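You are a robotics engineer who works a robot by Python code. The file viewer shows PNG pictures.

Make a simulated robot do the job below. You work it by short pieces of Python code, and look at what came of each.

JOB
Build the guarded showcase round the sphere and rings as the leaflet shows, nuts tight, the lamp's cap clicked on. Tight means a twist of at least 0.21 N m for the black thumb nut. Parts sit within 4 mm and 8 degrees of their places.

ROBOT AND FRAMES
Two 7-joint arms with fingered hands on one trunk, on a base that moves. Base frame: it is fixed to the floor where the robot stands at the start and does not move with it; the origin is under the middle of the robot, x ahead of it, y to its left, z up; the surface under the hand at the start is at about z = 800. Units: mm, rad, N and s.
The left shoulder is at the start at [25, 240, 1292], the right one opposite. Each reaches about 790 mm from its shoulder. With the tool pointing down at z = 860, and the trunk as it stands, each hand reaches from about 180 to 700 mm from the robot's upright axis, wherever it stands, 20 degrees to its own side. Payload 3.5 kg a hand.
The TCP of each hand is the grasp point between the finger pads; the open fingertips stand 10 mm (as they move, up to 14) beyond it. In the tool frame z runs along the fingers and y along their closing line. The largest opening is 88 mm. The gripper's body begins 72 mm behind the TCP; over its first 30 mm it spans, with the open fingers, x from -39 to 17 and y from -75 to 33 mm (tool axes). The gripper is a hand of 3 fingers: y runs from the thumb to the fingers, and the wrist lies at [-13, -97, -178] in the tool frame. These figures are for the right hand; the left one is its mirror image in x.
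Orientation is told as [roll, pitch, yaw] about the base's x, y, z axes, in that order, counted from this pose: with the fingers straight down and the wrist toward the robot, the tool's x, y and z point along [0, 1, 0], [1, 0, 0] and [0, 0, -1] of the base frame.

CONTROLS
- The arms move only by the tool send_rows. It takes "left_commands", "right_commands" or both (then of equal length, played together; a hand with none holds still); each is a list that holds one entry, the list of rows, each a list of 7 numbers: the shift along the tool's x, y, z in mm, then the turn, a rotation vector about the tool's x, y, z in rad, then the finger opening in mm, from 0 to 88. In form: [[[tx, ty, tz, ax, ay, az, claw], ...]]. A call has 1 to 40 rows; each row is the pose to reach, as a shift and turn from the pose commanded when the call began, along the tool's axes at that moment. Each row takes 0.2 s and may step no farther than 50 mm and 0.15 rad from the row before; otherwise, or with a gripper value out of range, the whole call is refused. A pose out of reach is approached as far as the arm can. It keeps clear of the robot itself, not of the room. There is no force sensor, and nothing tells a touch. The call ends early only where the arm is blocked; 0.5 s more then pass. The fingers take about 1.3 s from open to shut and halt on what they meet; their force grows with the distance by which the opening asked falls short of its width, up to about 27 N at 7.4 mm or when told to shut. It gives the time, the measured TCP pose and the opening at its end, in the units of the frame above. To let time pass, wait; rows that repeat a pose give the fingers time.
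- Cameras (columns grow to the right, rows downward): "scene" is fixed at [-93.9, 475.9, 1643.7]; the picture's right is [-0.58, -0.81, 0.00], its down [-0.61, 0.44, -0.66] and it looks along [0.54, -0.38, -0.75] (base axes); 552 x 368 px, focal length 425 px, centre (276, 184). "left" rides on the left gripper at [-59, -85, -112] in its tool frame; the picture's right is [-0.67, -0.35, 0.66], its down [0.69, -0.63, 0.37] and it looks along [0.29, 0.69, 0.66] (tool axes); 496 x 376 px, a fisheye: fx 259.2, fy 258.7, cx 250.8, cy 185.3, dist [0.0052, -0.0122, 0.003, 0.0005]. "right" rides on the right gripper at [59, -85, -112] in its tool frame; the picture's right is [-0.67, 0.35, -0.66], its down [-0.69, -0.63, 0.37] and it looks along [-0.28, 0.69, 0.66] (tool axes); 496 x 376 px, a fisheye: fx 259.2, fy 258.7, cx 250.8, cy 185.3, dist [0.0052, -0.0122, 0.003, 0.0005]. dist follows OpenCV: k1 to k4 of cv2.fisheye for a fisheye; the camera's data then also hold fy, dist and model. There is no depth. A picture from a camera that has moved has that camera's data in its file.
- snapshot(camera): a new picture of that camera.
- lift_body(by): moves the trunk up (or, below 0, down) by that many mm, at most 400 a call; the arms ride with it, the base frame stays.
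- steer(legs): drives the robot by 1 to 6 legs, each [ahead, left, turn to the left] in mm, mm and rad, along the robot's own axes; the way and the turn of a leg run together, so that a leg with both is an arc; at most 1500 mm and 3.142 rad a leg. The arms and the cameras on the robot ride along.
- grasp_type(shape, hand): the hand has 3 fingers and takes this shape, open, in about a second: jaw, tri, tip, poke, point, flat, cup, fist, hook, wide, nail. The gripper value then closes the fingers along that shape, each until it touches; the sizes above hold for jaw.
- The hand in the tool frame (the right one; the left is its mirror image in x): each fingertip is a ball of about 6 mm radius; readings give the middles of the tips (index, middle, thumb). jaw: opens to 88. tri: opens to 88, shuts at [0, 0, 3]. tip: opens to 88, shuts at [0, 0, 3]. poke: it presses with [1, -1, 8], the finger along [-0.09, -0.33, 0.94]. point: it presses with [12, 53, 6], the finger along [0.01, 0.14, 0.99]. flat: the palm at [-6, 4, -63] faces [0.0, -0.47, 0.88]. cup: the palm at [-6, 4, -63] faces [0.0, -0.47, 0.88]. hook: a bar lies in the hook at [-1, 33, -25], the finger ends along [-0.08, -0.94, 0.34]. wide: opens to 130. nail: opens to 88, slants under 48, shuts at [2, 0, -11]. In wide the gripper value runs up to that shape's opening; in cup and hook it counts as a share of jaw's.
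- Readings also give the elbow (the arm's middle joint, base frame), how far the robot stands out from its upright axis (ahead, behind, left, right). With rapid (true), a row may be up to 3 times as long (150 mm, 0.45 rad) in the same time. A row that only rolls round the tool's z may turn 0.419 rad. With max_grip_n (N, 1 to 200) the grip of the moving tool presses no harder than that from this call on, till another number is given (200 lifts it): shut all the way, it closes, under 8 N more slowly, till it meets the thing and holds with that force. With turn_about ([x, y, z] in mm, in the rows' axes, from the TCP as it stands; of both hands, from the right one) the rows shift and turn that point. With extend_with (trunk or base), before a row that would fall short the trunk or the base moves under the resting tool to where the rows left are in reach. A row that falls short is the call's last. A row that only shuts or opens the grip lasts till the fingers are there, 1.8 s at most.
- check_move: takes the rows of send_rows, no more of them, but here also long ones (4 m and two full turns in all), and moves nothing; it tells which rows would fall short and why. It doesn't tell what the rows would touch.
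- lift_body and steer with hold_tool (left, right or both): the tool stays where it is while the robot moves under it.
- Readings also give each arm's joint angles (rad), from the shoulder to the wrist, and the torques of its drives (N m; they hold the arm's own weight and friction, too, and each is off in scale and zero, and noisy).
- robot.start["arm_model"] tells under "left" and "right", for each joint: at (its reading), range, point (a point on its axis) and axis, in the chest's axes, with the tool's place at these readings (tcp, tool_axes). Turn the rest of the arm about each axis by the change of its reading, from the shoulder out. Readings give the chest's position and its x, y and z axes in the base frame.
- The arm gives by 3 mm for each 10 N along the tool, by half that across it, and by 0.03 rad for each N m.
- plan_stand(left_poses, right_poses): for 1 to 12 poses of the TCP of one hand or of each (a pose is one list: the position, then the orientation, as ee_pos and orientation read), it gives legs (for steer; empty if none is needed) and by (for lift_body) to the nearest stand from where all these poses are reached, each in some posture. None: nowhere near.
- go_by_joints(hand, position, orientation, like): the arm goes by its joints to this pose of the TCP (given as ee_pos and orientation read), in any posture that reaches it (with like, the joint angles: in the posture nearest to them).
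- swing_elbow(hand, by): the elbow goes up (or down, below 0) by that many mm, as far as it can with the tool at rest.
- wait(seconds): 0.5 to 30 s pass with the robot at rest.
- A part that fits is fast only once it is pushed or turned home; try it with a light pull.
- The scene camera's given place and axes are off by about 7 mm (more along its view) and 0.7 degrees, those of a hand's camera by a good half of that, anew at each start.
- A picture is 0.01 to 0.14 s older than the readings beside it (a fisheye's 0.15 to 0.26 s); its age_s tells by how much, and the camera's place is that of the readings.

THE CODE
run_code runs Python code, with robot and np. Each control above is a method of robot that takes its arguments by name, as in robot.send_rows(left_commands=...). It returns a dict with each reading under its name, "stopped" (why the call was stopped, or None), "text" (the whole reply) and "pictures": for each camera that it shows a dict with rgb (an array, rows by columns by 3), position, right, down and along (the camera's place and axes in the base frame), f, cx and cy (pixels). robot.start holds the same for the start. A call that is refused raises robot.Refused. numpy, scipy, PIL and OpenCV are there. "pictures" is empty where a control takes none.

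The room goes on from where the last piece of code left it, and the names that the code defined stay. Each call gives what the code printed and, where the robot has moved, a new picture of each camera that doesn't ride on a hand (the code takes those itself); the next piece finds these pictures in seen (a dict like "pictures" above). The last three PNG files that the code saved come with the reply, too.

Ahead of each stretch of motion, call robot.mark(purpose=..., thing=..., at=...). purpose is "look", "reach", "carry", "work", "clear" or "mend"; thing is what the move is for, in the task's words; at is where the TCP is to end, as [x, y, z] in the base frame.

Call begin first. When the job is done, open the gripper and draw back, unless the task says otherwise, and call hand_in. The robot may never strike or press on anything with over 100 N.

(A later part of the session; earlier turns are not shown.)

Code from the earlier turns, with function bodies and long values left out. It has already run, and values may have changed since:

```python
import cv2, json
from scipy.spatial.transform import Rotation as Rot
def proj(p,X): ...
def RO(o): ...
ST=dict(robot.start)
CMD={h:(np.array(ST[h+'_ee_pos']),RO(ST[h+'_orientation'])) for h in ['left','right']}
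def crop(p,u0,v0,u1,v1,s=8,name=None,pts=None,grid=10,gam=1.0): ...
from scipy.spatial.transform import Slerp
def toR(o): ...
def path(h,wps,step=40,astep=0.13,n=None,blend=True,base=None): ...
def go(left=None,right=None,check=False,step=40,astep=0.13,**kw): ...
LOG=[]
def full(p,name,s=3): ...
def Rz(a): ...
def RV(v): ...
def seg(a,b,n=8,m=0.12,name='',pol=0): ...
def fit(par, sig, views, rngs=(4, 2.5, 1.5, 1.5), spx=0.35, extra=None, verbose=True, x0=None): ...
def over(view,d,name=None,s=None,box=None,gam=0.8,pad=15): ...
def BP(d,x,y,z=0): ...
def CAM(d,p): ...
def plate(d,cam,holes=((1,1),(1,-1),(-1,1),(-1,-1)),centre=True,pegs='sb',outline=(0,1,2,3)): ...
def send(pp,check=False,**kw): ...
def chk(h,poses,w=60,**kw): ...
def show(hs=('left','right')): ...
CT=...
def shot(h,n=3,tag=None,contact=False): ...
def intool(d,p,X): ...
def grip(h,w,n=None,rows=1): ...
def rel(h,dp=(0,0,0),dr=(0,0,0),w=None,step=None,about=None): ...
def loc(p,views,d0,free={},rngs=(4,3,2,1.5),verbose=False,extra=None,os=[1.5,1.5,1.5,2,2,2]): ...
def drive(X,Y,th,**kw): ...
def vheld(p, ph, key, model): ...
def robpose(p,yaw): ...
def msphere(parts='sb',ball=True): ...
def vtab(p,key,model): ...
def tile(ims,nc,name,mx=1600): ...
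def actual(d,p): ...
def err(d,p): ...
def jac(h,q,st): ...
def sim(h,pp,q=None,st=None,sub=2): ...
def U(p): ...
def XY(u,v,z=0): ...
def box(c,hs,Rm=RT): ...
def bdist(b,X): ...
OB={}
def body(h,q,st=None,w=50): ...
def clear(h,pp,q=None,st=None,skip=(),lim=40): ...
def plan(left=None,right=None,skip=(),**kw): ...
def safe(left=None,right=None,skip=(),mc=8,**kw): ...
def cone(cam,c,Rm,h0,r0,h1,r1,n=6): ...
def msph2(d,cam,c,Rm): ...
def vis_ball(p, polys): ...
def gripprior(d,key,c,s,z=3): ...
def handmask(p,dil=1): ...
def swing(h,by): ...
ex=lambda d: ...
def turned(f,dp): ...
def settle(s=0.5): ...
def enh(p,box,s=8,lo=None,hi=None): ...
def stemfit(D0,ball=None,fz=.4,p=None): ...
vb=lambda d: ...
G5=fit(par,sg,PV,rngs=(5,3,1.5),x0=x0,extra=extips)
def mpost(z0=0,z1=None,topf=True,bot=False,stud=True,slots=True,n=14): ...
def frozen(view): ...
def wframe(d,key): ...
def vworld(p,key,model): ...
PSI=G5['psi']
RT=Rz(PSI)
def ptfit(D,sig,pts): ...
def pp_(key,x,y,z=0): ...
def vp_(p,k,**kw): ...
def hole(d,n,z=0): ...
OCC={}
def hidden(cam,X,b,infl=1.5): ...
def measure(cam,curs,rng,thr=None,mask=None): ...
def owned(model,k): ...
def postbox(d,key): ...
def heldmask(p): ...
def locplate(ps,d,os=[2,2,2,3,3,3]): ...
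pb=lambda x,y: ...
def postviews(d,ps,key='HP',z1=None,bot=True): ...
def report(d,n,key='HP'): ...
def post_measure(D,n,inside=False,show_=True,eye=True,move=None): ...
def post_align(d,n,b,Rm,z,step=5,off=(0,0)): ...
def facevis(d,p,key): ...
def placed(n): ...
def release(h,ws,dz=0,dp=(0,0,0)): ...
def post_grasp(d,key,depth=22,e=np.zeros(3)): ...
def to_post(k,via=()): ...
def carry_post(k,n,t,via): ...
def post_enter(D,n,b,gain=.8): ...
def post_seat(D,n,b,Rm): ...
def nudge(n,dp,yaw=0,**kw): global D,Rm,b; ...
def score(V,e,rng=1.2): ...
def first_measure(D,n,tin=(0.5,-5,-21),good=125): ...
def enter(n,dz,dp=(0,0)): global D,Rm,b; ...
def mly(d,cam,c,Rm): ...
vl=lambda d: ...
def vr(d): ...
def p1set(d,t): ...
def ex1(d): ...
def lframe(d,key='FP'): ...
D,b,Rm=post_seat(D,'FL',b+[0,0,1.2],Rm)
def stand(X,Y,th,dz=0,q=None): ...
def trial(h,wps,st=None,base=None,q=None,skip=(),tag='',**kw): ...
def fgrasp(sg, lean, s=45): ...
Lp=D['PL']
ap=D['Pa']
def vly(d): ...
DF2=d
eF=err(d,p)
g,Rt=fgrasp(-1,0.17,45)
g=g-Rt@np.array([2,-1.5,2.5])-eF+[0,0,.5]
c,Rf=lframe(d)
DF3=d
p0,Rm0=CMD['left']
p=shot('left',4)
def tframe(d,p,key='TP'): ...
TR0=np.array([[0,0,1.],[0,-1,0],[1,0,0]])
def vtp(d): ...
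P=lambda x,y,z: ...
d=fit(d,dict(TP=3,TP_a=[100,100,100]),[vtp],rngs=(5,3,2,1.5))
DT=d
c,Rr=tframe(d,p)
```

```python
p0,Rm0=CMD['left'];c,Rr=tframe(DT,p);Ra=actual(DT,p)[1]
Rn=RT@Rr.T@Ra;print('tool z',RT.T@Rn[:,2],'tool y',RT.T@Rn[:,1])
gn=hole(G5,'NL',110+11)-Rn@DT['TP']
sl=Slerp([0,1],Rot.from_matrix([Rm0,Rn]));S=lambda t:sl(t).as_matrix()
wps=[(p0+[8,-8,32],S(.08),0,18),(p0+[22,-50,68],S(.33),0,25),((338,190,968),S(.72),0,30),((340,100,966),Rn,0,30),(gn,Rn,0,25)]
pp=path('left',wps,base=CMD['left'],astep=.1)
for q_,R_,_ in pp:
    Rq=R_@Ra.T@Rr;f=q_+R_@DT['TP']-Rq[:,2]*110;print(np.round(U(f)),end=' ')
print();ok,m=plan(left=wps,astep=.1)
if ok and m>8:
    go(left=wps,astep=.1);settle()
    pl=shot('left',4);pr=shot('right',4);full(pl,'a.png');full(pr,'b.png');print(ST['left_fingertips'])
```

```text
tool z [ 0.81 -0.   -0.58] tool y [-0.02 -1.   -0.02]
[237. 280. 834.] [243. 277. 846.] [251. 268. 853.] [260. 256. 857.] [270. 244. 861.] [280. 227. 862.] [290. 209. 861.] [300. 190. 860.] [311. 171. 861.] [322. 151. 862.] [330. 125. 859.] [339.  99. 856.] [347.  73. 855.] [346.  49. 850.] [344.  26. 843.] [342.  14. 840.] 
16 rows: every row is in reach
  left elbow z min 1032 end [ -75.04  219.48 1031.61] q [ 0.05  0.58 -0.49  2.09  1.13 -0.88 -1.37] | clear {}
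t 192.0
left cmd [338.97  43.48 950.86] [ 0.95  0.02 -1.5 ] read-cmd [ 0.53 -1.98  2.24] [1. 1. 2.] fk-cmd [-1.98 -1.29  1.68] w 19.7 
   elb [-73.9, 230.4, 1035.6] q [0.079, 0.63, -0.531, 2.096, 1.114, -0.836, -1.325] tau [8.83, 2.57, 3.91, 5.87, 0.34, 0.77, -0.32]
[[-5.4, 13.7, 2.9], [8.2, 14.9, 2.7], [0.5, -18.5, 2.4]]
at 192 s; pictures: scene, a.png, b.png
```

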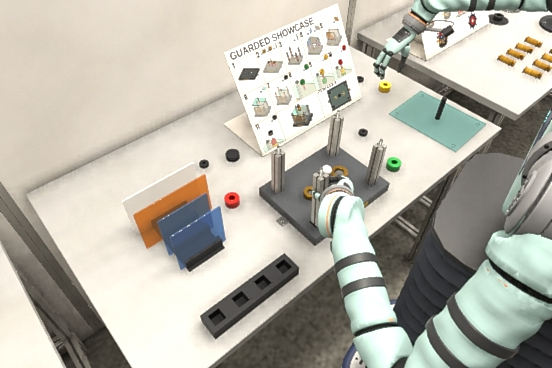

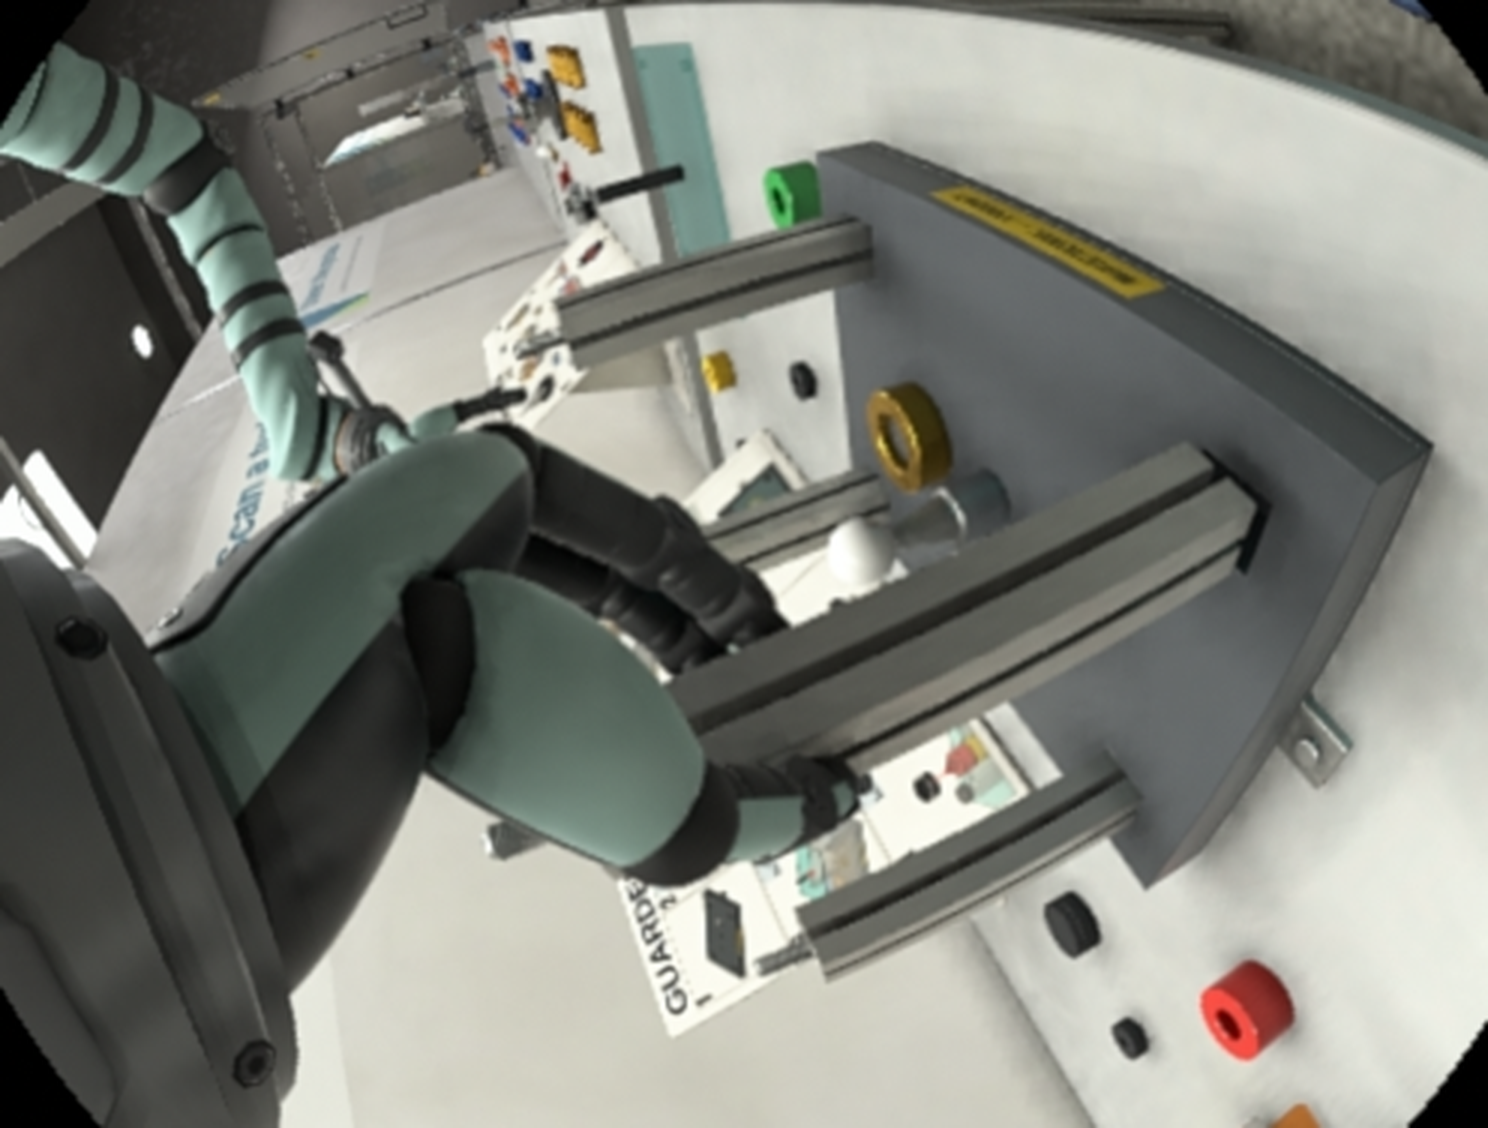

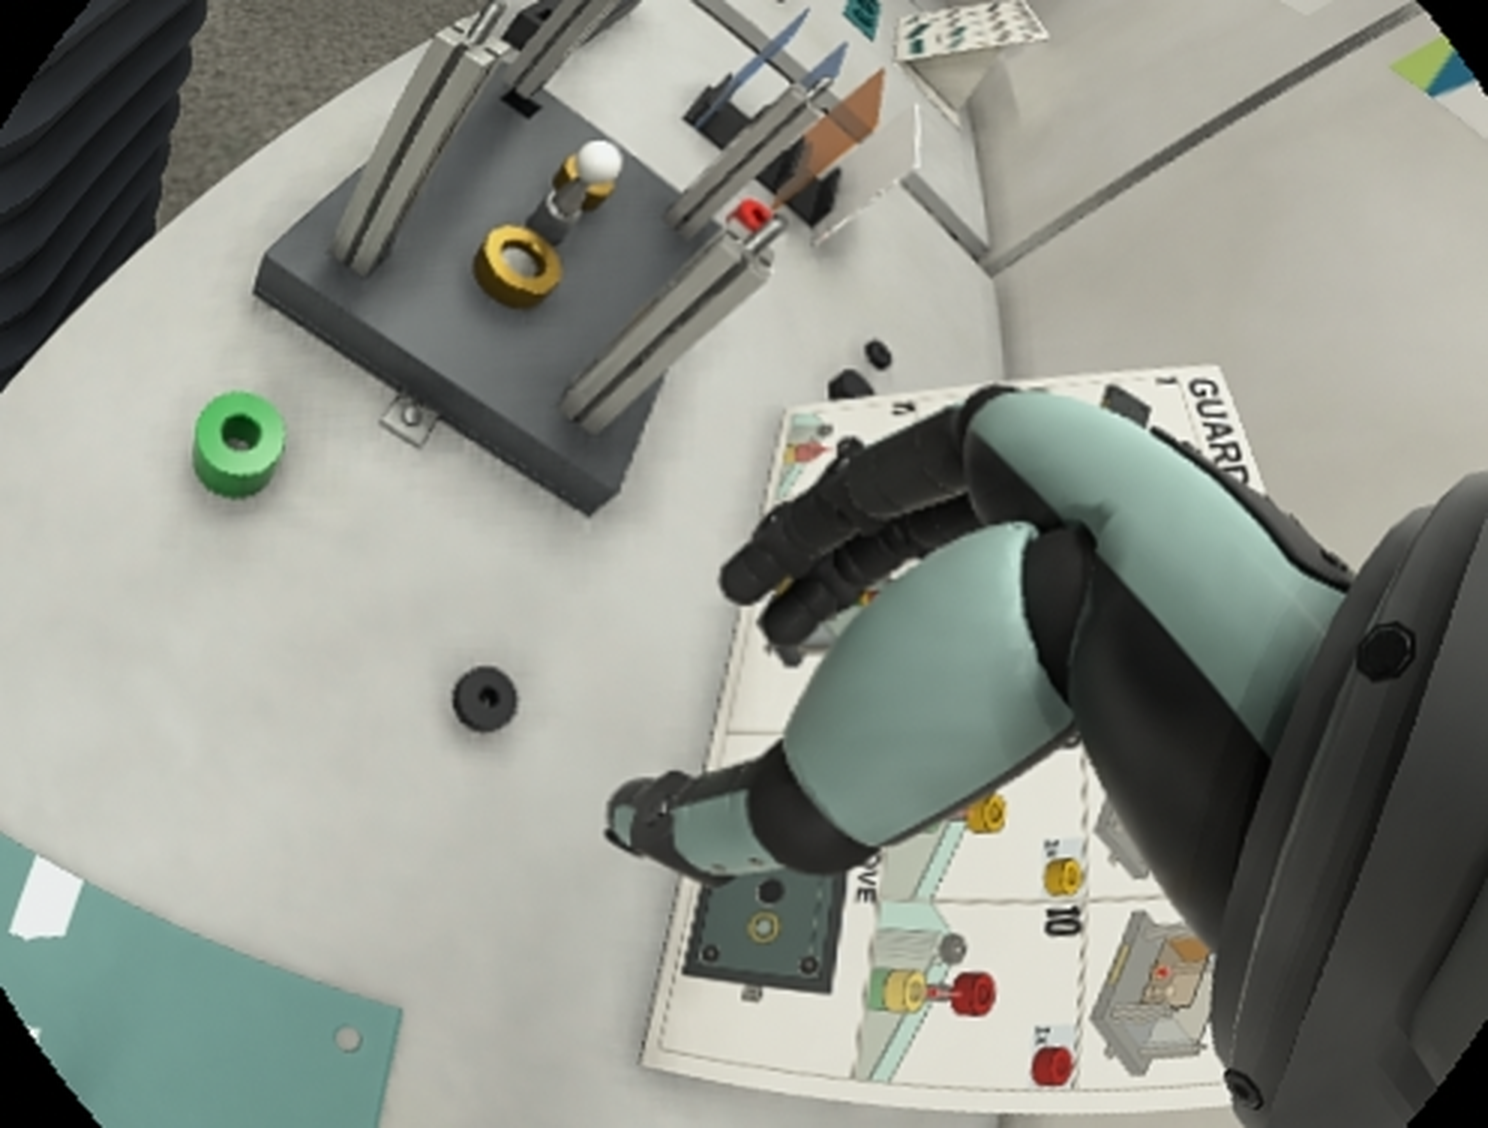

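```python
d=dict(D);Pl,Rl=pl['P'],pl['Rm'];Rq=Rl@Ra.T@Rr;d['HP']=Pl+Rl@DT['TP']+Rq[:,2]*45;d['HP_a']=np.zeros(3)
heldmask(pl);handmask(pr);OCC['HP']=postbox(d,'HP');d=locplate([pl,pr],d);print(err(d,pl))
best=None
for a0 in(-25,0,25):
  for a1 in(-25,0,25):
    e=dict(d);e['HP_a']=np.array([a0,a1,0.]);V=postviews(e,[pl,pr]);e=fit(e,dict(HP=4,HP_a=[40,40,80]),V,rngs=(5,3,1.5),verbose=False);sc=score(V,e)
    if best is None or sc>best[0]:best=(sc,e)
print(best[0]);D,b,Rm=post_measure(best[1],'NL')
```

```text
[-2.17  0.71  0.43]
93.20310084413552
edges [(76, 0.1), (32, 0.07)] err [-2.18  0.7   0.23] top in tool [ 38.39  -1.61 -21.78] w 19.8
foot-hole (u,v,z) [-8.54  2.26 11.44] tilt (u,v) [ 65. -15.] yaw -64 top [341.18  45.2  995.02]
at 192 s; pictures: a.png
```

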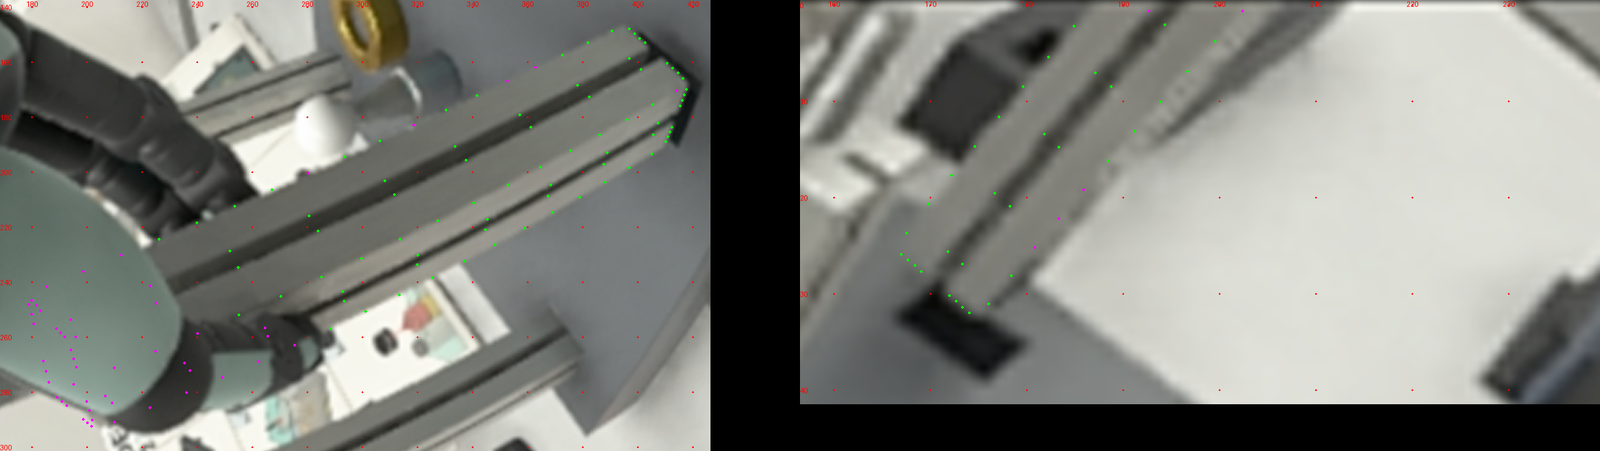

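```python
mv=post_align(D,'NL',b,Rm,2.2,step=5)
D,b,Rm=post_measure(D,'NL',move=mv);print(ST['left_fingertips'])
```

```text
t 193.4
left cmd [340.49  43.33 941.94] [ 1.02  0.   -1.43] read-cmd [ 1.11 -0.53  0.06] [-4.  2. -1.] fk-cmd [-1.42 -0.06  0.72] w 19.8 
   elb [-87.9, 210.5, 1027.6] q [0.007, 0.565, -0.513, 2.068, 1.026, -0.735, -1.407] tau [7.89, 2.26, 3.16, 6.14, 0.28, 0.65, -0.27]
edges [(78, 0.11), (32, 0.11)] err [-1.57  1.1  -0.02] top in tool [ 39.41  -1.15 -21.25] w 19.8
foot-hole (u,v,z) [-1.12  0.53  2.7 ] tilt (u,v) [20.  0.] yaw -5 top [341.53  45.9  986.6 ]
[[-5.4, 13.7, 2.9], [8.2, 14.9, 2.7], [0.5, -18.5, 2.4]]
at 194 s; pictures: scene, a.png
```

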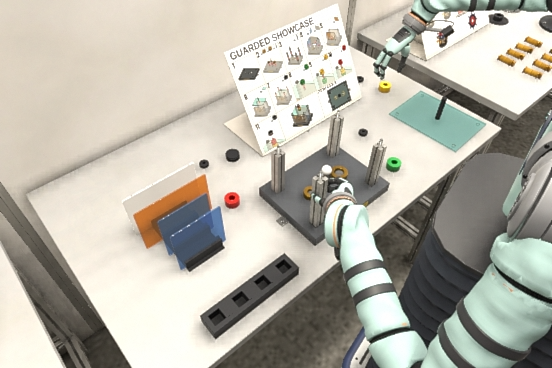

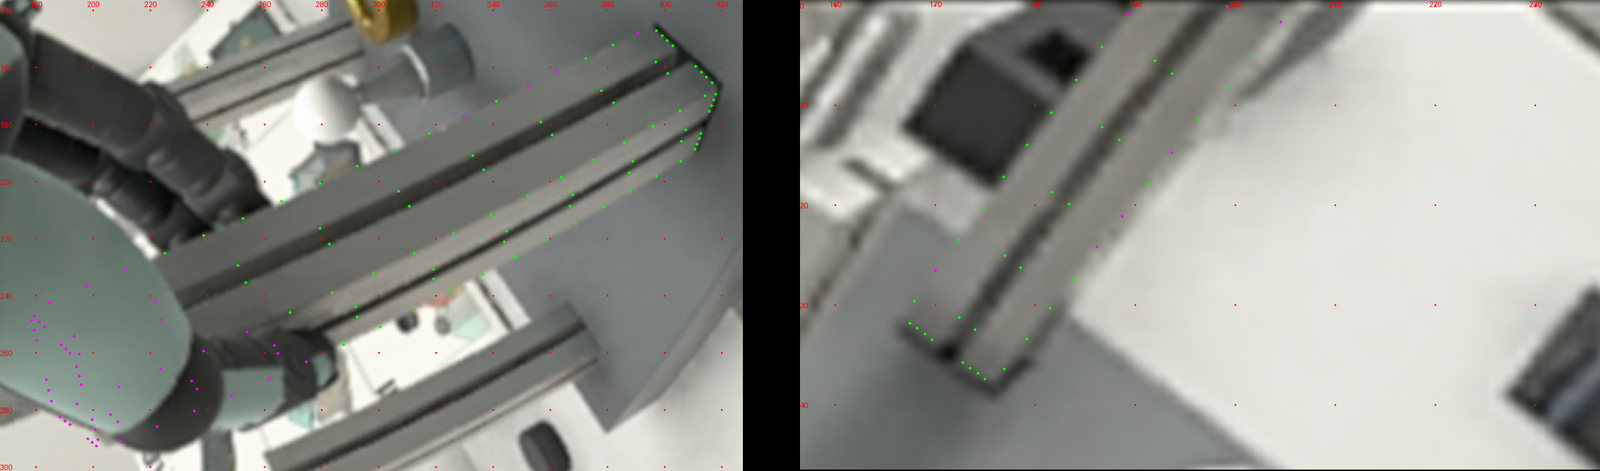

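```python
nudge('NL',[0.9,-0.45,-1.6],0.004,show_=False)
pl,pr=LOG[-2],LOG[-1]
def footzoom(D,n,ps,r=22,s=20):
    ims=[]
    for p in ps:
        uv=proj(CAM(D,p),hole(D,n));v=postviews(D,[p])[0]
        def vv(d):
            cam,cs=v(d);return cam,cs+plate(d,cam,centre=False,pegs='',outline=())
        ims.append(over(vv,D,box=(uv[0]-r,uv[1]-r,uv[0]+r,uv[1]+r),s=16))
    tile(ims,2,'a.png')
footzoom(D,'NL',[pl,pr])
```

```text
t 194.6
left cmd [341.44  42.98 940.34] [ 1.02  0.   -1.43] read-cmd [-1.44  0.22 -0.14] [-4.  2. -7.] fk-cmd [-2.19  0.24  0.63] w 19.8 
   elb [-87.9, 210.5, 1027.6] q [0.007, 0.564, -0.515, 2.063, 1.025, -0.731, -1.41] tau [8.75, 1.86, 2.81, 5.8, 0.38, 0.78, -0.29]
edges [(70, 0.13), (25, 0.09)] err [-2.17  1.12 -0.25] top in tool [ 37.86  -1.06 -20.02] w 19.4
foot-hole (u,v,z) [-0.23 -0.09 -1.09] tilt (u,v) [18.  1.] yaw -3 top [342.07  45.51 982.82]
at 195 s; pictures: scene, a.png
```

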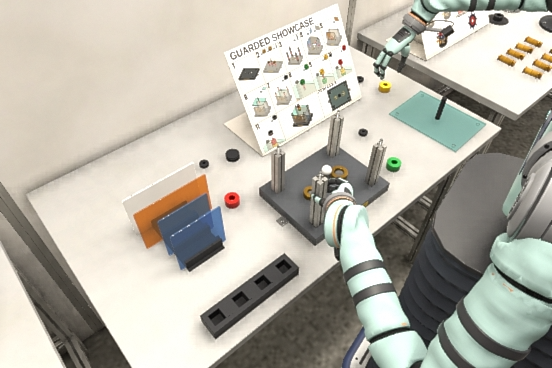

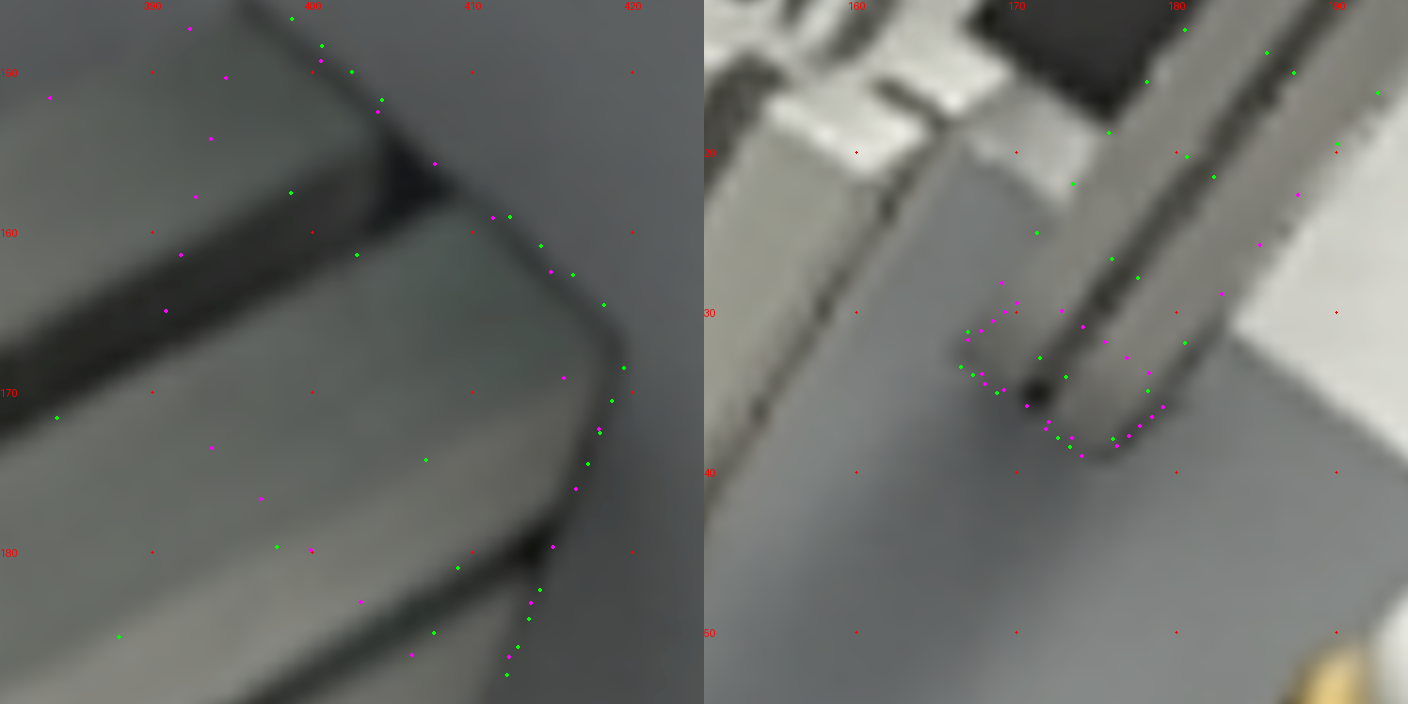

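```python
D['HP']=D['HP']+[0,0,2.0]
enter('NL',4.2,(0.2,0.0))
```

```text
t 196.3
left cmd [341.64  43.   936.14] [ 1.02  0.   -1.43] read-cmd [0.76 0.6  0.36] [-3.  4.  1.] fk-cmd [-2.04  0.83  0.88] w 19.2 
   elb [-89.0, 209.3, 1023.5] q [0.003, 0.557, -0.517, 2.053, 1.012, -0.723, -1.414] tau [8.03, 2.03, 2.7, 6.04, 0.36, 0.71, -0.25]
edges [(57, 0.12), (26, 0.13)] err [-1.37  1.59 -0.24] top in tool [ 39.5   -1.85 -21.13] w 19.2
foot-hole (u,v,z) [-0.09 -0.33 -3.28] tilt (u,v) [23. 10.] yaw -2 top [342.92  46.74 980.6 ]
at 196 s; pictures: scene, a.png
```

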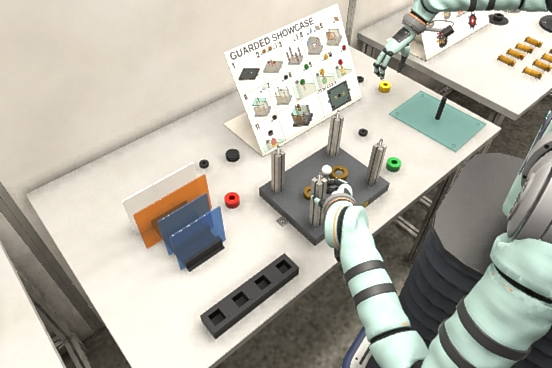

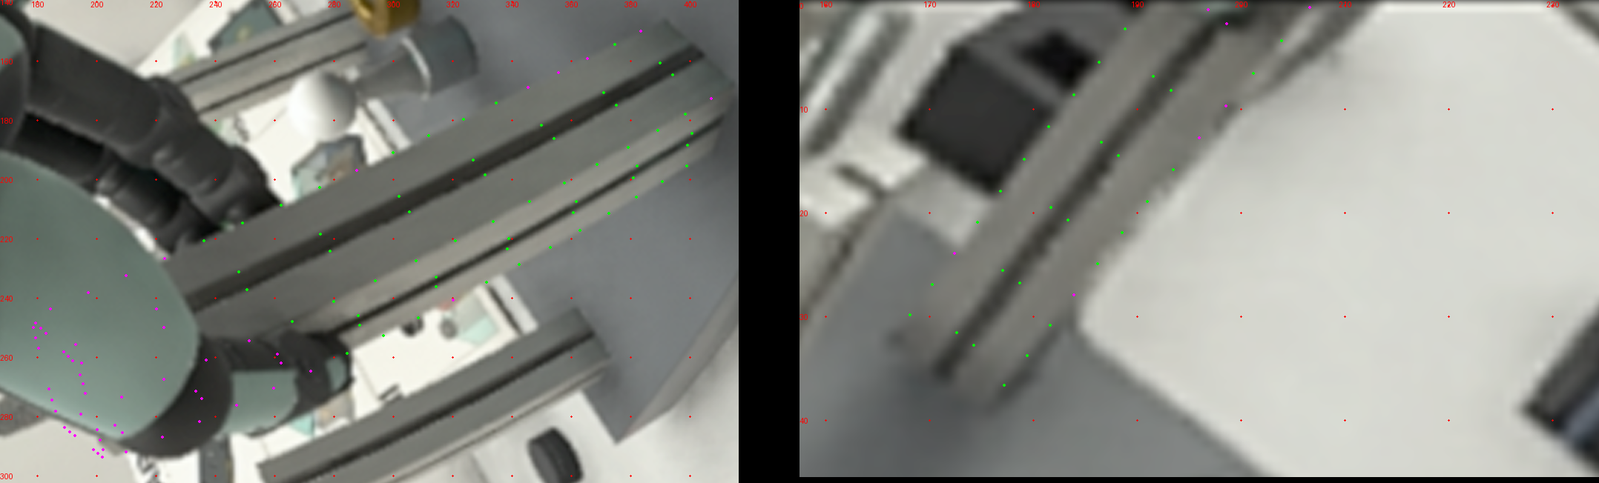

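```python
robot.mark(purpose='work',thing='post, pressed into its socket',at=(CMD['left'][0]-[0,0,23]).tolist())
old=CMD['left'];rv=np.cross(Rm[:,2],[0,0,1.])*.85
a1=rel('left',[0,0,-6],rv,about=b,step=6);a2=(a1[0]+[0,0,-17.6],a1[1],0,7)
go(left=[a1,a2]);settle()
D,b,Rm=post_measure(D,'NL',move=(old,(CMD['left'][0]+[0,0,2],CMD['left'][1])),inside=True)
```

```text
t 197.8
left cmd [339.59  41.85 912.53] [ 1.04  0.01 -1.43] read-cmd [-0.49 -0.95  2.47] [ 2. -4.  2.] fk-cmd [-1.25 -0.57  4.68] w 19.2 
   elb [-90.1, 204.8, 1024.8] q [-0.01, 0.552, -0.555, 1.99, 0.991, -0.62, -1.51] tau [4.32, 2.39, 0.81, 1.85, 0.22, -0.57, -0.07]
edges [(54, 0.11), (29, 0.11)] err [-1.41  0.32  2.  ] top in tool [ 39.41  -1.77 -20.75] w 20.3
foot-hole (u,v,z) [  0.15  -0.06 -24.88] tilt (u,v) [  1. -10.] yaw -7 top [340.05  43.64 959.04]
at 198 s; pictures: scene, a.png
```

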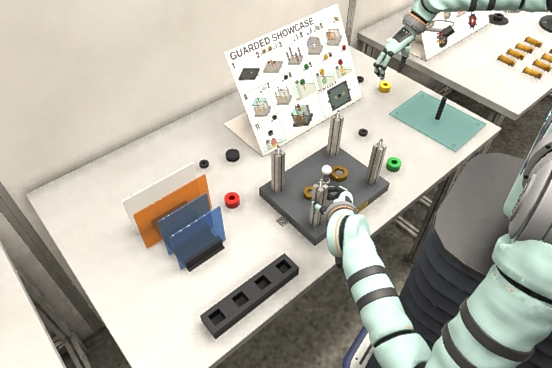

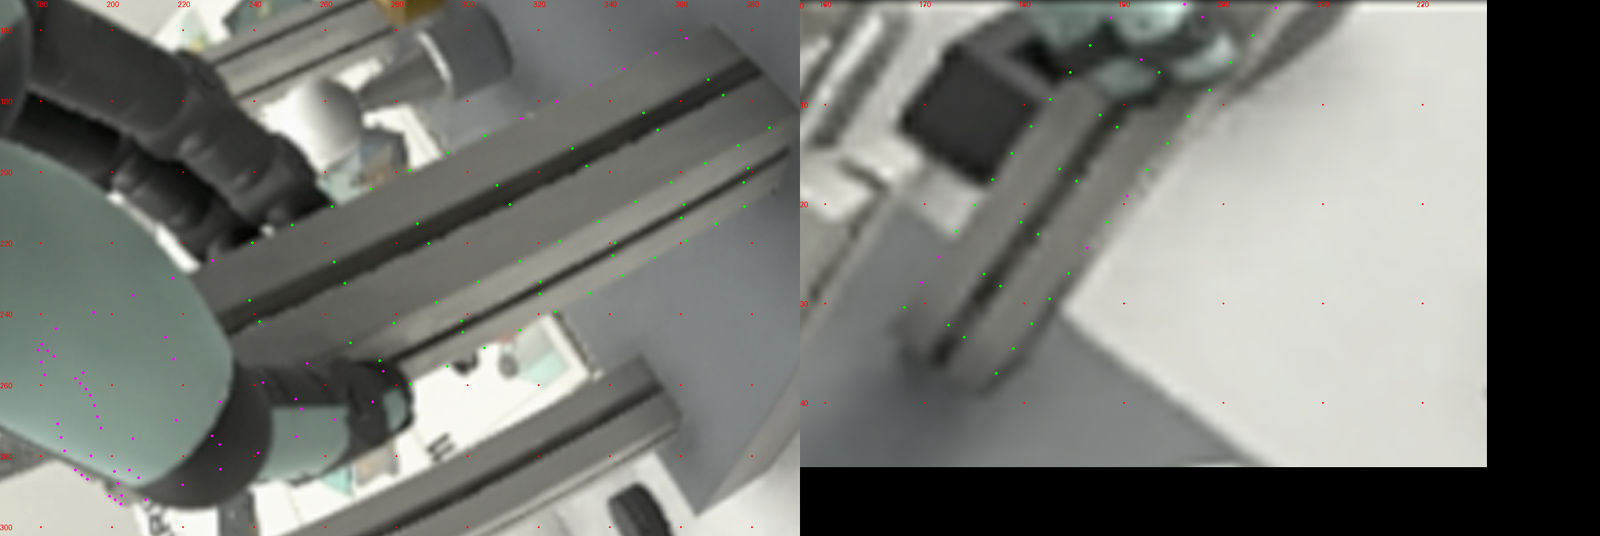

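```python
p0,Rm0=CMD['left']
robot.mark(purpose='clear',thing='post',at=(p0-Rm0[:,2]*45).tolist())
send({'left':[(p0+[0,0,1.5],Rm0,28.),(p0+[0,0,2.5],Rm0,40.),(p0+[0,0,2.5]-Rm0[:,2]*4,Rm0,46.)]},max_grip_n=200);print(ST['left_width'],ST['left_fingertips'])
if ST['left_width']>30:
    print(chk('left',[(p0-Rm0[:,2]*45+[0,0,10],Rm0)]))
    go(left=[(p0-Rm0[:,2]*42+[0,0,10],Rm0,46,20)]);settle()
placed('NL')
S20=shot('scene',6);R20=shot('right',4);L30=shot('left',4);crop(S20,110,150,250,280,9,'a.png');full(L30,'b.png')
```

```text
32.6 [[-4.9, 21.2, 3.5], [10.6, 22.3, 2.8], [0.3, -24.8, 1.8]]
every row is in reach
t 200.7
left cmd [303.84  36.53 943.93] [ 1.04  0.01 -1.43] read-cmd [ 0.06 -1.23  0.17] [3. 2. 5.] fk-cmd [-1.96 -0.37  1.22] w 45.2 
   elb [-128.8, 201.3, 1027.7] q [-0.12, 0.578, -0.51, 2.178, 0.939, -0.719, -1.412] tau [5.12, 1.83, 2.03, 4.84, 0.32, 0.5, -0.28]
at 201 s; pictures: scene, a.png, b.png
```

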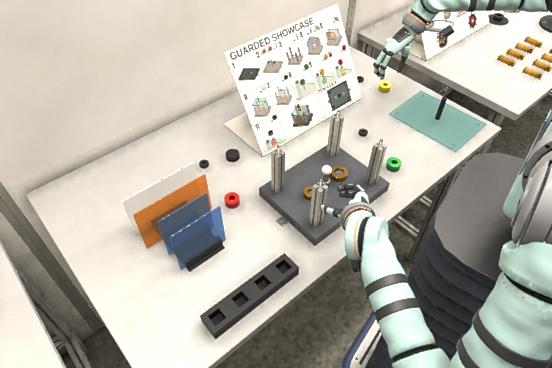

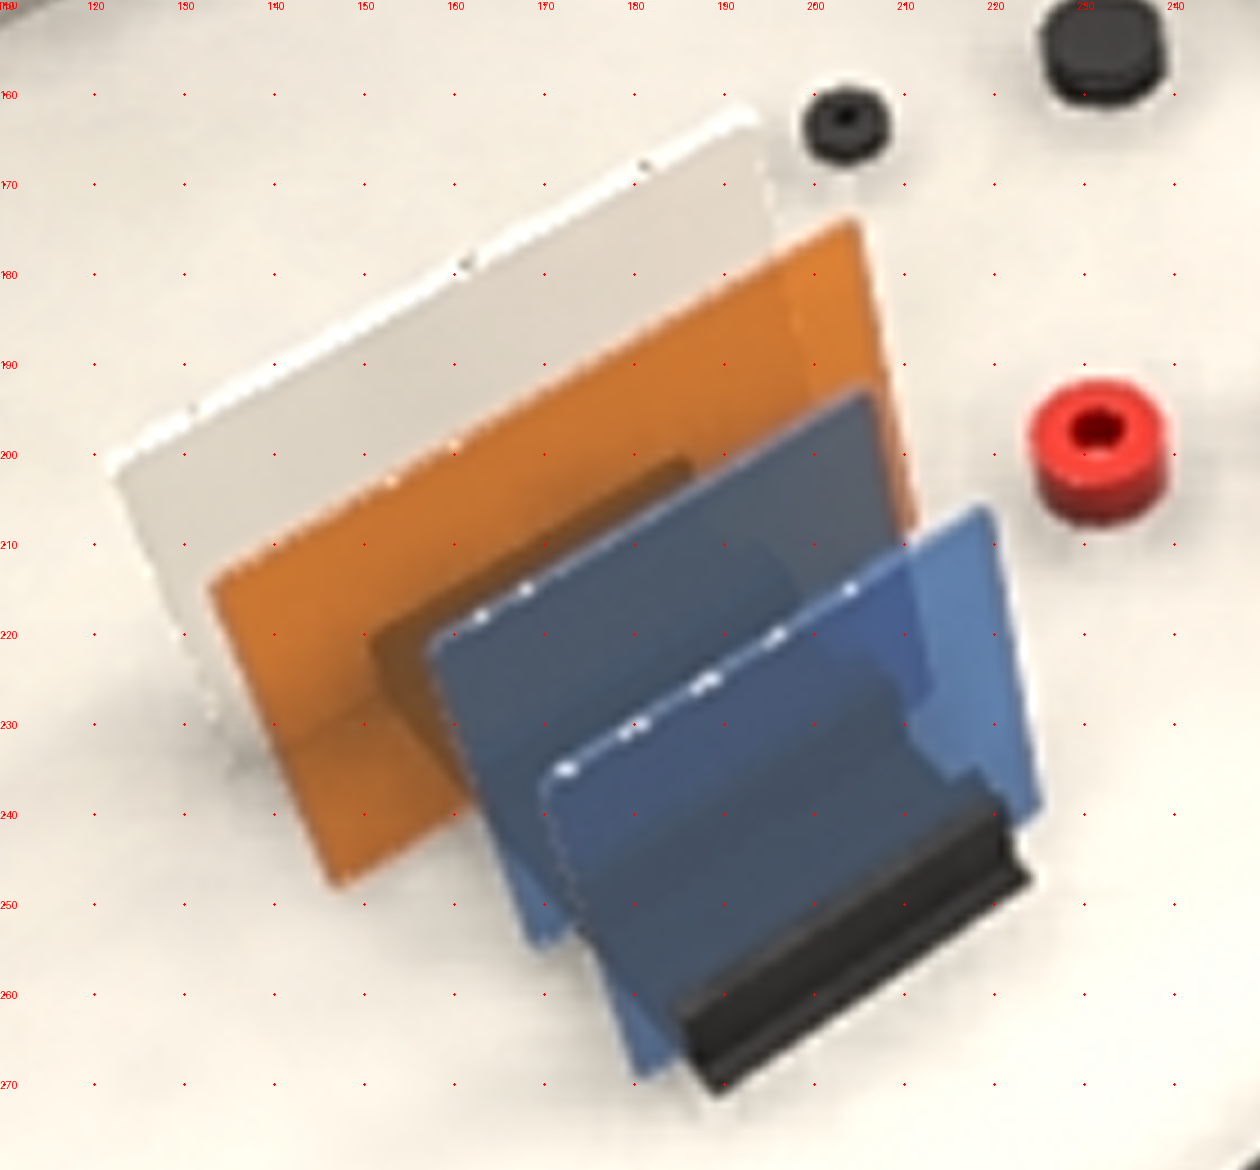

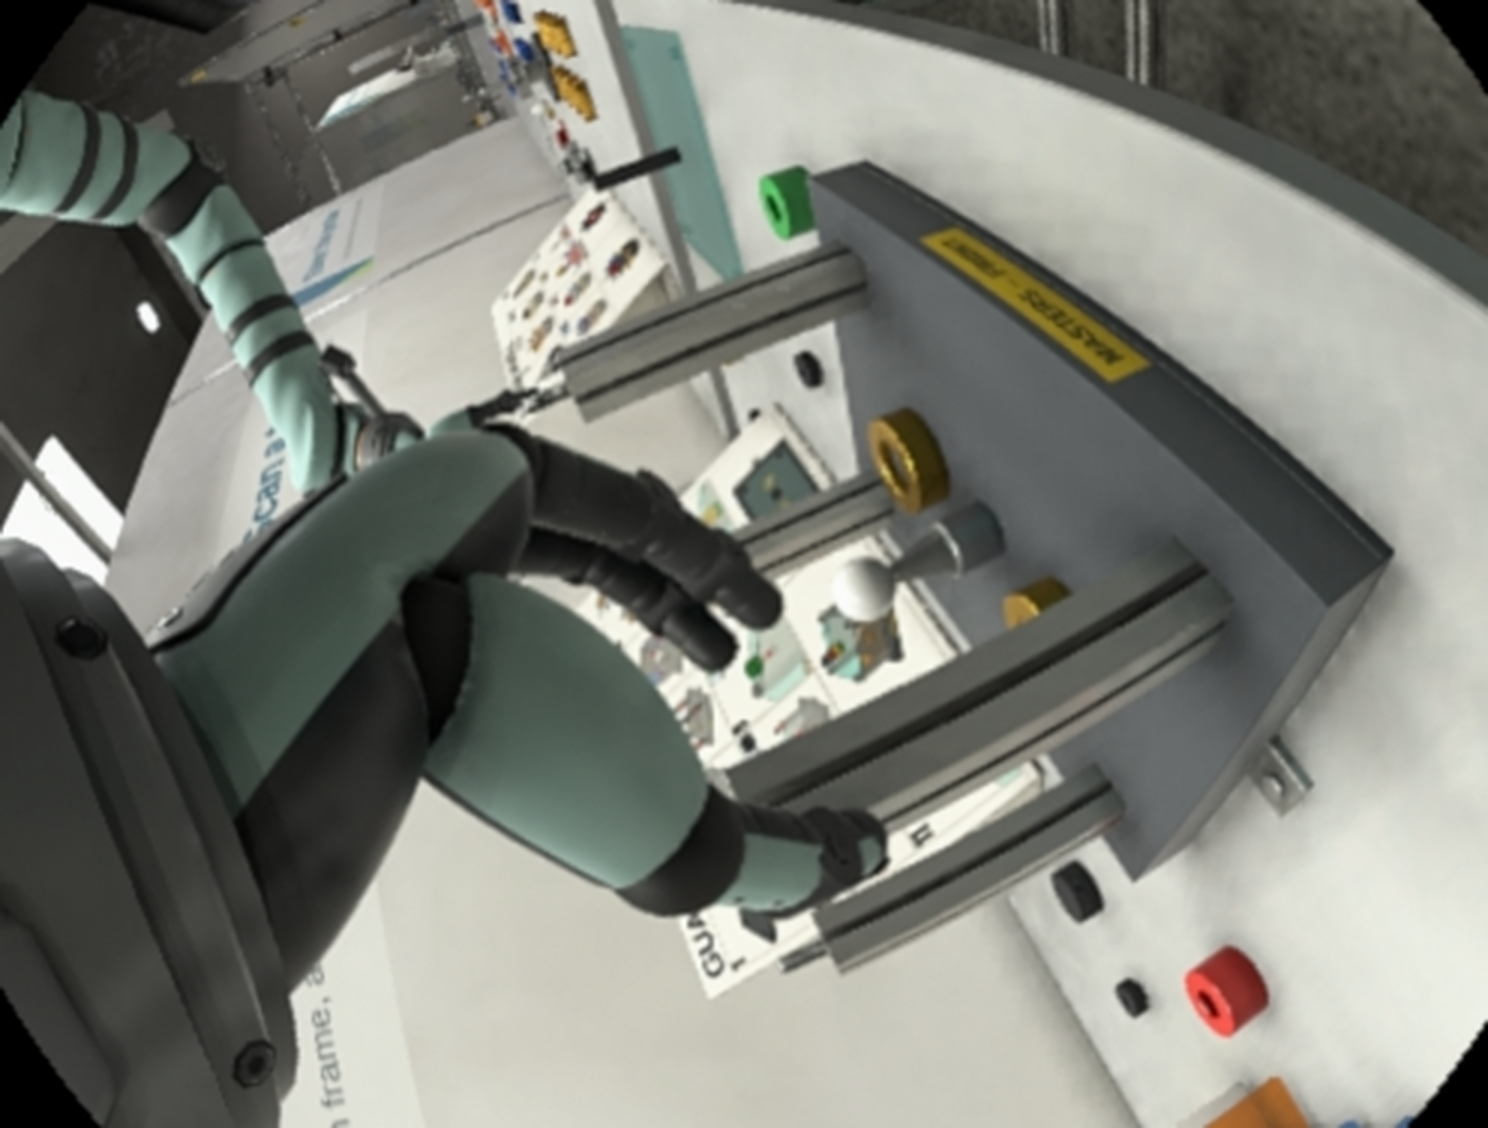

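```python
def mpanel(wk,sides='tlrb',n=16,z1=None,z0=4):
    def m(d,cam,c,Rm):
        w,h,t=d[wk]/2,d['Hh'],d['Tt']/2;cl=Rm.T@(LOG[cam['id']]['position']-np.array(d.get('_c',c)));T=lambda x,y,z:c+Rm@np.array([x,y,z],float);f=np.sign(cl[0]);o=[]
        zb=h-4 if z1 is None else z1
        if 't' in sides:x=-f*t if cl[2]>0 else f*t;o.append(seg(T(x,-w+4,0),T(x,w-4,0),n,.02,'t'))
        if 'b' in sides:x=-f*t if cl[2]<-h else f*t;o.append(seg(T(x,-w+3,-h),T(x,w-3,-h),n+8,.01,'b'))
        for ch,sg in(('l',1),('r',-1)):
            if ch in sides:x=-f*t if cl[1]*sg>w else f*t;o.append(seg(T(x,sg*w,-z0),T(x,sg*w,-zb),n,.02,ch))
        return o
    return m
L150=LOG[150];print(S20['id'],R20['id'],L30['id'],[k for k in G5 if k[0] in 'mo'][:12])
d=dict(D);d.update(Wb=121.,Wo=181.,Hh=128.,Tt=3.)
for k,xy in(('Q1',(430,305)),('Q2',(481,310)),('Q3',(532,315)),('Q4',(583,320))):d[k]=np.array([*xy,931.]);d[k+'_a']=np.zeros(3)
d['o150']=np.zeros(6);handmask(R20);d=locplate([R20,S20],d)
cn=lambda k,wk,x,sy,z:(lambda d:wframe(d,k)[0]+wframe(d,k)[1]@np.array([x*1.5,sy*d[wk]/2,-z*d['Hh']]))
sc=lambda x,y:(110+x/9-.5,150+y/9-.5)
l3=lambda x,y:(x/3-.33,y/3-.33)
pts=[(S20,sc(535,778),cn('Q1','Wb',0,1,0)),(S20,sc(992,500),cn('Q1','Wb',0,-1,0)),(S20,sc(1044,810),cn('Q1','Wb',0,-1,1)),(S20,sc(638,1084),cn('Q1','Wb',-1,1,1)),
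(S20,sc(423,643),cn('Q2','Wb',0,1,0)),(S20,sc(872,381),cn('Q2','Wb',0,-1,0)),(S20,sc(535,953),cn('Q2','Wb',-1,1,1)),
(S20,sc(205,588),cn('Q3','Wo',0,1,0)),(S20,sc(858,214),cn('Q3','Wo',0,-1,0)),(S20,sc(333,893),cn('Q3','Wo',-1,1,1)),
(S20,sc(105,466),cn('Q4','Wo',0,1,0)),(S20,sc(756,105),cn('Q4','Wo',0,-1,0)),
(L150,l3(631,349),cn('Q1','Wb',0,1,0)),(L150,l3(882,82),cn('Q1','Wb',0,-1,0)),(L150,l3(1051,305),cn('Q1','Wb',0,-1,1)),(L150,l3(853,505),cn('Q1','Wb',-1,1,1)),
(L150,l3(603,296),cn('Q2','Wb',0,1,0)),(L150,l3(820,64),cn('Q2','Wb',0,-1,0)),(L150,l3(542,306),cn('Q3','Wo',0,1,0)),(L150,l3(818,9),cn('Q3','Wo',0,-1,0)),(L150,l3(530,272),cn('Q4','Wo',0,1,0)),(L150,l3(773,6),cn('Q4','Wo',0,-1,0)),
(R20,l3(808,8),cn('Q1','Wb',0,1,0)),(R20,l3(847,42),cn('Q2','Wb',0,1,0)),(R20,l3(883,70),cn('Q3','Wo',0,1,0)),(R20,l3(880,125),cn('Q3','Wo',0,-1,0)),(R20,l3(918,168),cn('Q4','Wo',0,-1,0)),(R20,l3(813,243),cn('Q4','Wo',0,-1,1))]
sg=dict(Wb=5,Wo=5,Hh=5,o150=[2,2,2,3,3,3]);sg.update({k:8 for k in('Q1','Q2','Q3','Q4')});sg.update({k+'_a':[30,60,20] for k in('Q1','Q2','Q3','Q4')})
d=ptfit(d,sg,pts)
for k in('Q1','Q2','Q3','Q4'):print(k,d[k],U(d[k]),d[k+'_a'])
print(d['Wb'],d['Wo'],d['Hh']);DQ=d
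```

```text
185 186 187 ['mleft', 'mright', 'mscene', 'o2', 'o3', 'o1', 'o56', 'o55', 'o50', 'o53', 'o17', 'o30']
pt resid [ 0.3  0.5 -0.4  0.4 -0.1 -0.   0.4 -0.1  0.3  0.3 -0.1  0.2  0.1 -0.1  0.1 -0.4 -0.2 -0.1  0.3 -0.3  0.2 -0.4 -0.9  0.3  0.1 -0.2  0.2  0.1  0.2
 -0.6 -0.5  0.5  0.  -0.2 -0.2  0.1  0.2  0.5 -0.3 -0.1 -0.2  0.3  0.4 -0.4  0.6  0.3  0.3 -0.   0.6 -0.5 -0.8  0.3  0.4 -0.7 -0.7  0.8]
Q1 [434.82 306.08 932.1 ] [461.04 264.94 932.1 ] [-3.83 23.26 -6.19]
Q2 [484.88 310.39 932.67] [511.29 264.65 932.67] [ 0.14 22.08 -4.22]
Q3 [535.08 315.05 932.69] [561.7  264.69 932.69] [-2.84 18.19 -1.87]
Q4 [584.29 319.97 933.6 ] [611.15 265.08 933.6 ] [-1.51 39.5   5.32]
126.0553243752804 186.50388751328947 127.71190983616417
at 201 s; pictures: none, as the robot has not moved
```

```python
def vcam(h,P_,Rm):
    t,C=CT[h];q=dict(R20 if h=='right' else L30);q['position']=P_+Rm@t;q['right'],q['down'],q['along']=(Rm@C).T;return q
keys=[hole(G5,n,z) for n in('FR','NR','FL','NL') for z in(0,130,200)]+[BP(G5,a_*105,b_*135,0) for a_ in(1,-1) for b_ in(1,-1)]
keys=np.array(keys);msk=cv2.dilate(R20['mask'].astype(np.uint8),np.ones((13,13),np.uint8))>0
from scipy.ndimage import distance_transform_edt as edt
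yy,xx=np.mgrid[:376,:496];free=~msk&(np.hypot(xx-250.8,yy-185.3)<275);free[:4]=free[-4:]=False;free[:,:4]=free[:,-4:]=False;DT_=edt(free)
def vis(h,P_,Rm,X):
    uv=proj(vcam(h,P_,Rm),X);ins=(uv[:,0]>0)&(uv[:,0]<495)&(uv[:,1]>0)&(uv[:,1]<375)
    return np.where(ins,DT_[np.clip(uv[:,1],0,375).astype(int),np.clip(uv[:,0],0,495).astype(int)],-1),uv
res=[]
for x in(440,480,520):
 for y in(-330,-360):
  for z in(980,1020):
   for yaw in np.arange(1.0,1.9,.1):
    for pit in(0,-.15,-.3,-.45,-.6):
     for rol in(-.3,-.15,0,.15,.3):
        Rm=RO([rol,pit,yaw]);m,uv=vis('right',np.array([x,y,z]),Rm,keys);res.append((np.minimum(m,12).sum(),m.min(),x,y,z,round(yaw,1),pit,rol))
res.sort(reverse=True)
for r in res[:25]:print(np.round(r,2))
```

```text
[ 192.     39.    520.   -360.   1020.      1.5    -0.45    0.  ]
[ 192.     37.2   520.   -360.   1020.      1.4    -0.45    0.15]
[ 192.     37.    520.   -330.   1020.      1.5    -0.45    0.  ]
[ 192.     35.85  520.   -360.    980.      1.4    -0.6     0.15]
[ 192.     35.    520.   -360.   1020.      1.2    -0.45    0.3 ]
[ 192.     35.    480.   -360.   1020.      1.2    -0.45    0.15]
[ 192.     34.79  520.   -330.   1020.      1.4    -0.45    0.15]
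[ 192.     34.67  480.   -360.   1020.      1.4    -0.6     0.  ]
[ 192.     34.66  480.   -360.   1020.      1.4    -0.45    0.  ]
[ 192.    34.   520.  -360.  1020.     1.7   -0.6   -0.3]
[ 192.     33.29  480.   -360.    980.      1.4    -0.6     0.  ]
[ 192.     33.    520.   -360.   1020.      1.5    -0.6     0.15]
[ 192.     33.    520.   -360.   1020.      1.3    -0.45    0.15]
[ 192.    33.   520.  -360.  1020.     1.3   -0.6    0.3]
[ 192.    33.   520.  -360.   980.     1.5   -0.6    0. ]
[ 192.    32.   520.  -360.  1020.     1.6   -0.3    0. ]
[ 192.     32.    520.   -360.   1020.      1.6    -0.6    -0.15]
[ 192.     32.    520.   -360.   1020.      1.4    -0.6     0.15]
[ 192.     32.    480.   -360.    980.      1.2    -0.6     0.15]
[ 192.     31.91  520.   -360.   1020.      1.6    -0.6     0.  ]
[ 192.     31.83  520.   -360.   1020.      1.6    -0.45    0.  ]
[ 192.     31.76  520.   -330.   1020.      1.5    -0.6     0.15]
[ 192.    31.4  520.  -360.   980.     1.6   -0.6    0. ]
[ 192.     31.38  520.   -330.   1020.      1.6    -0.45    0.  ]
[ 192.     31.38  480.   -360.   1020.      1.5    -0.6    -0.15]
at 201 s; pictures: none, as the robot has not moved
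```

```python
PS=(15,-50,0.05)
def predrive(P_,Rm,S):
    x,y,t=ST['robot x, y, heading'];Q=Rz(t-S[2]);return np.array([x,y,0])+Q@(np.array(P_,float)-[S[0],S[1],0]),Q@toR(Rm)
for k,n in(('Q1','pb1'),('Q2','pb2'),('Q3','po'),('Q4','pg')):
    c,Rq=wframe(DQ,k);OB[n]=(c-Rq[:,2]*64,np.array([2.5,63.5 if k in('Q1','Q2') else 94,64.5]),Rq)
EYE=(np.array([515,-312,1020.]),RO([0,-.42,1.45]))
gl=predrive(DQ['Q1']+[0,-2,55],PSI,PS);gr=predrive(*EYE,PS);print(gl[0],gr[0])
p0,Rm0=CMD['left'];sl=Slerp([0,1],Rot.from_matrix([Rm0,gl[1]]))
robot.mark(purpose='reach',thing='first blue side panel',at=(DQ['Q1']-[0,0,25]).tolist())
wl=[(p0+[-8,50,40],sl(.25).as_matrix(),40),(gl[0],gl[1],28)]
trial('left',wl)
safe(left=wl,right=[(gr[0],gr[1])]);drive(*PS);settle();show()
```

```text
[308.68 279.56 987.1 ] [ 546.84 -294.25 1020.  ]
 17 rows; max err 0.5 at 0 sw 284 358 margins [0.93 0.45 2.09 0.18 1.93 0.85 1.65] maxstep 0.14
  left elbow z min 989 end [  26.12  110.78 1003.85] q [ 0.26  0.04  0.4   2.04  0.81 -2.02  0.43] | clear {}
17 rows: every row is in reach
  left elbow z min 989 end [  26.12  110.78 1003.85] q [ 0.26  0.04  0.4   2.04  0.81 -2.02  0.43] | clear {}
  right elbow z min 1172 end [ 317.63 -559.68 1172.43] q [ 0.63  1.01 -0.55  1.24  2.64 -1.48 -1.03] | clear {}
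t 205.1
left cmd [308.68 279.56 987.1 ] [-0.    0.    0.36] read-cmd [-1.88 -0.16 -2.5 ] [-2. -2. -1.] fk-cmd [-3.23 -0.39  0.5 ] w 29.6 
   elb [-4.9, 154.3, 1008.0] q [0.192, 0.223, 0.265, 2.049, 0.906, -1.962, 0.595] tau [10.53, 2.71, 0.56, 4.86, 0.18, 0.35, -0.28]
right cmd [ 546.84 -294.25 1020.  ] [-0.   -0.42  1.71] read-cmd [-0.44 -0.35 -0.4 ] [-1.  5. -1.] fk-cmd [-2.51 -0.88  1.88] w 46.7 
   elb [317.1, -565.8, 1172.7] q [0.614, 1.018, -0.545, 1.264, 2.632, -1.473, -1.023] tau [9.89, 10.62, 4.99, 2.27, 0.37, 0.31, 0.11]
leg [ 41.05 116.65  -0.26] stopped None |  [17.5, -50.3, 0.055] [522.0, 246.0, 401.0, 541.0] [-5.9, -47.1, 1289.2]
left cmd [433.98 304.44 986.59] [-0.2 -2.9 88.8] mrad; minus reading [-1.02 -1.96  0.79  1.92 -1.7   0.76] rms 0.2
right cmd [ 512.68 -311.55 1019.76] [   2.3 -417.5 1445.7] mrad; minus reading [-0.22 -2.95 -0.34  2.23 -1.86  1.96] rms 0.25
t 207.4
left cmd [433.98 304.44 986.59] [-0.   -0.    0.09] read-cmd [-0.28  0.06 -0.59] [ 0.  2. -1.] fk-cmd [-2.03  0.73  1.24] w 29.6 
   elb [94.0, 265.1, 1008.1] q [0.194, 0.223, 0.264, 2.047, 0.904, -1.96, 0.593] tau [11.83, 3.07, 0.99, 4.39, 0.26, 0.31, -0.21]
right cmd [ 512.68 -311.55 1019.76] [ 0.   -0.42  1.45] read-cmd [-0.58 -1.05 -1.46] [-1.  2. -2.] fk-cmd [-2.27  0.71  1.63] w 46.7 
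   elb [219.4, -511.4, 1172.6] q [0.614, 1.016, -0.545, 1.264, 2.63, -1.473, -1.023] tau [10.03, 9.35, 5.3, 1.95, 0.42, 0.21, 0.07]
at 207 s; pictures: scene
```

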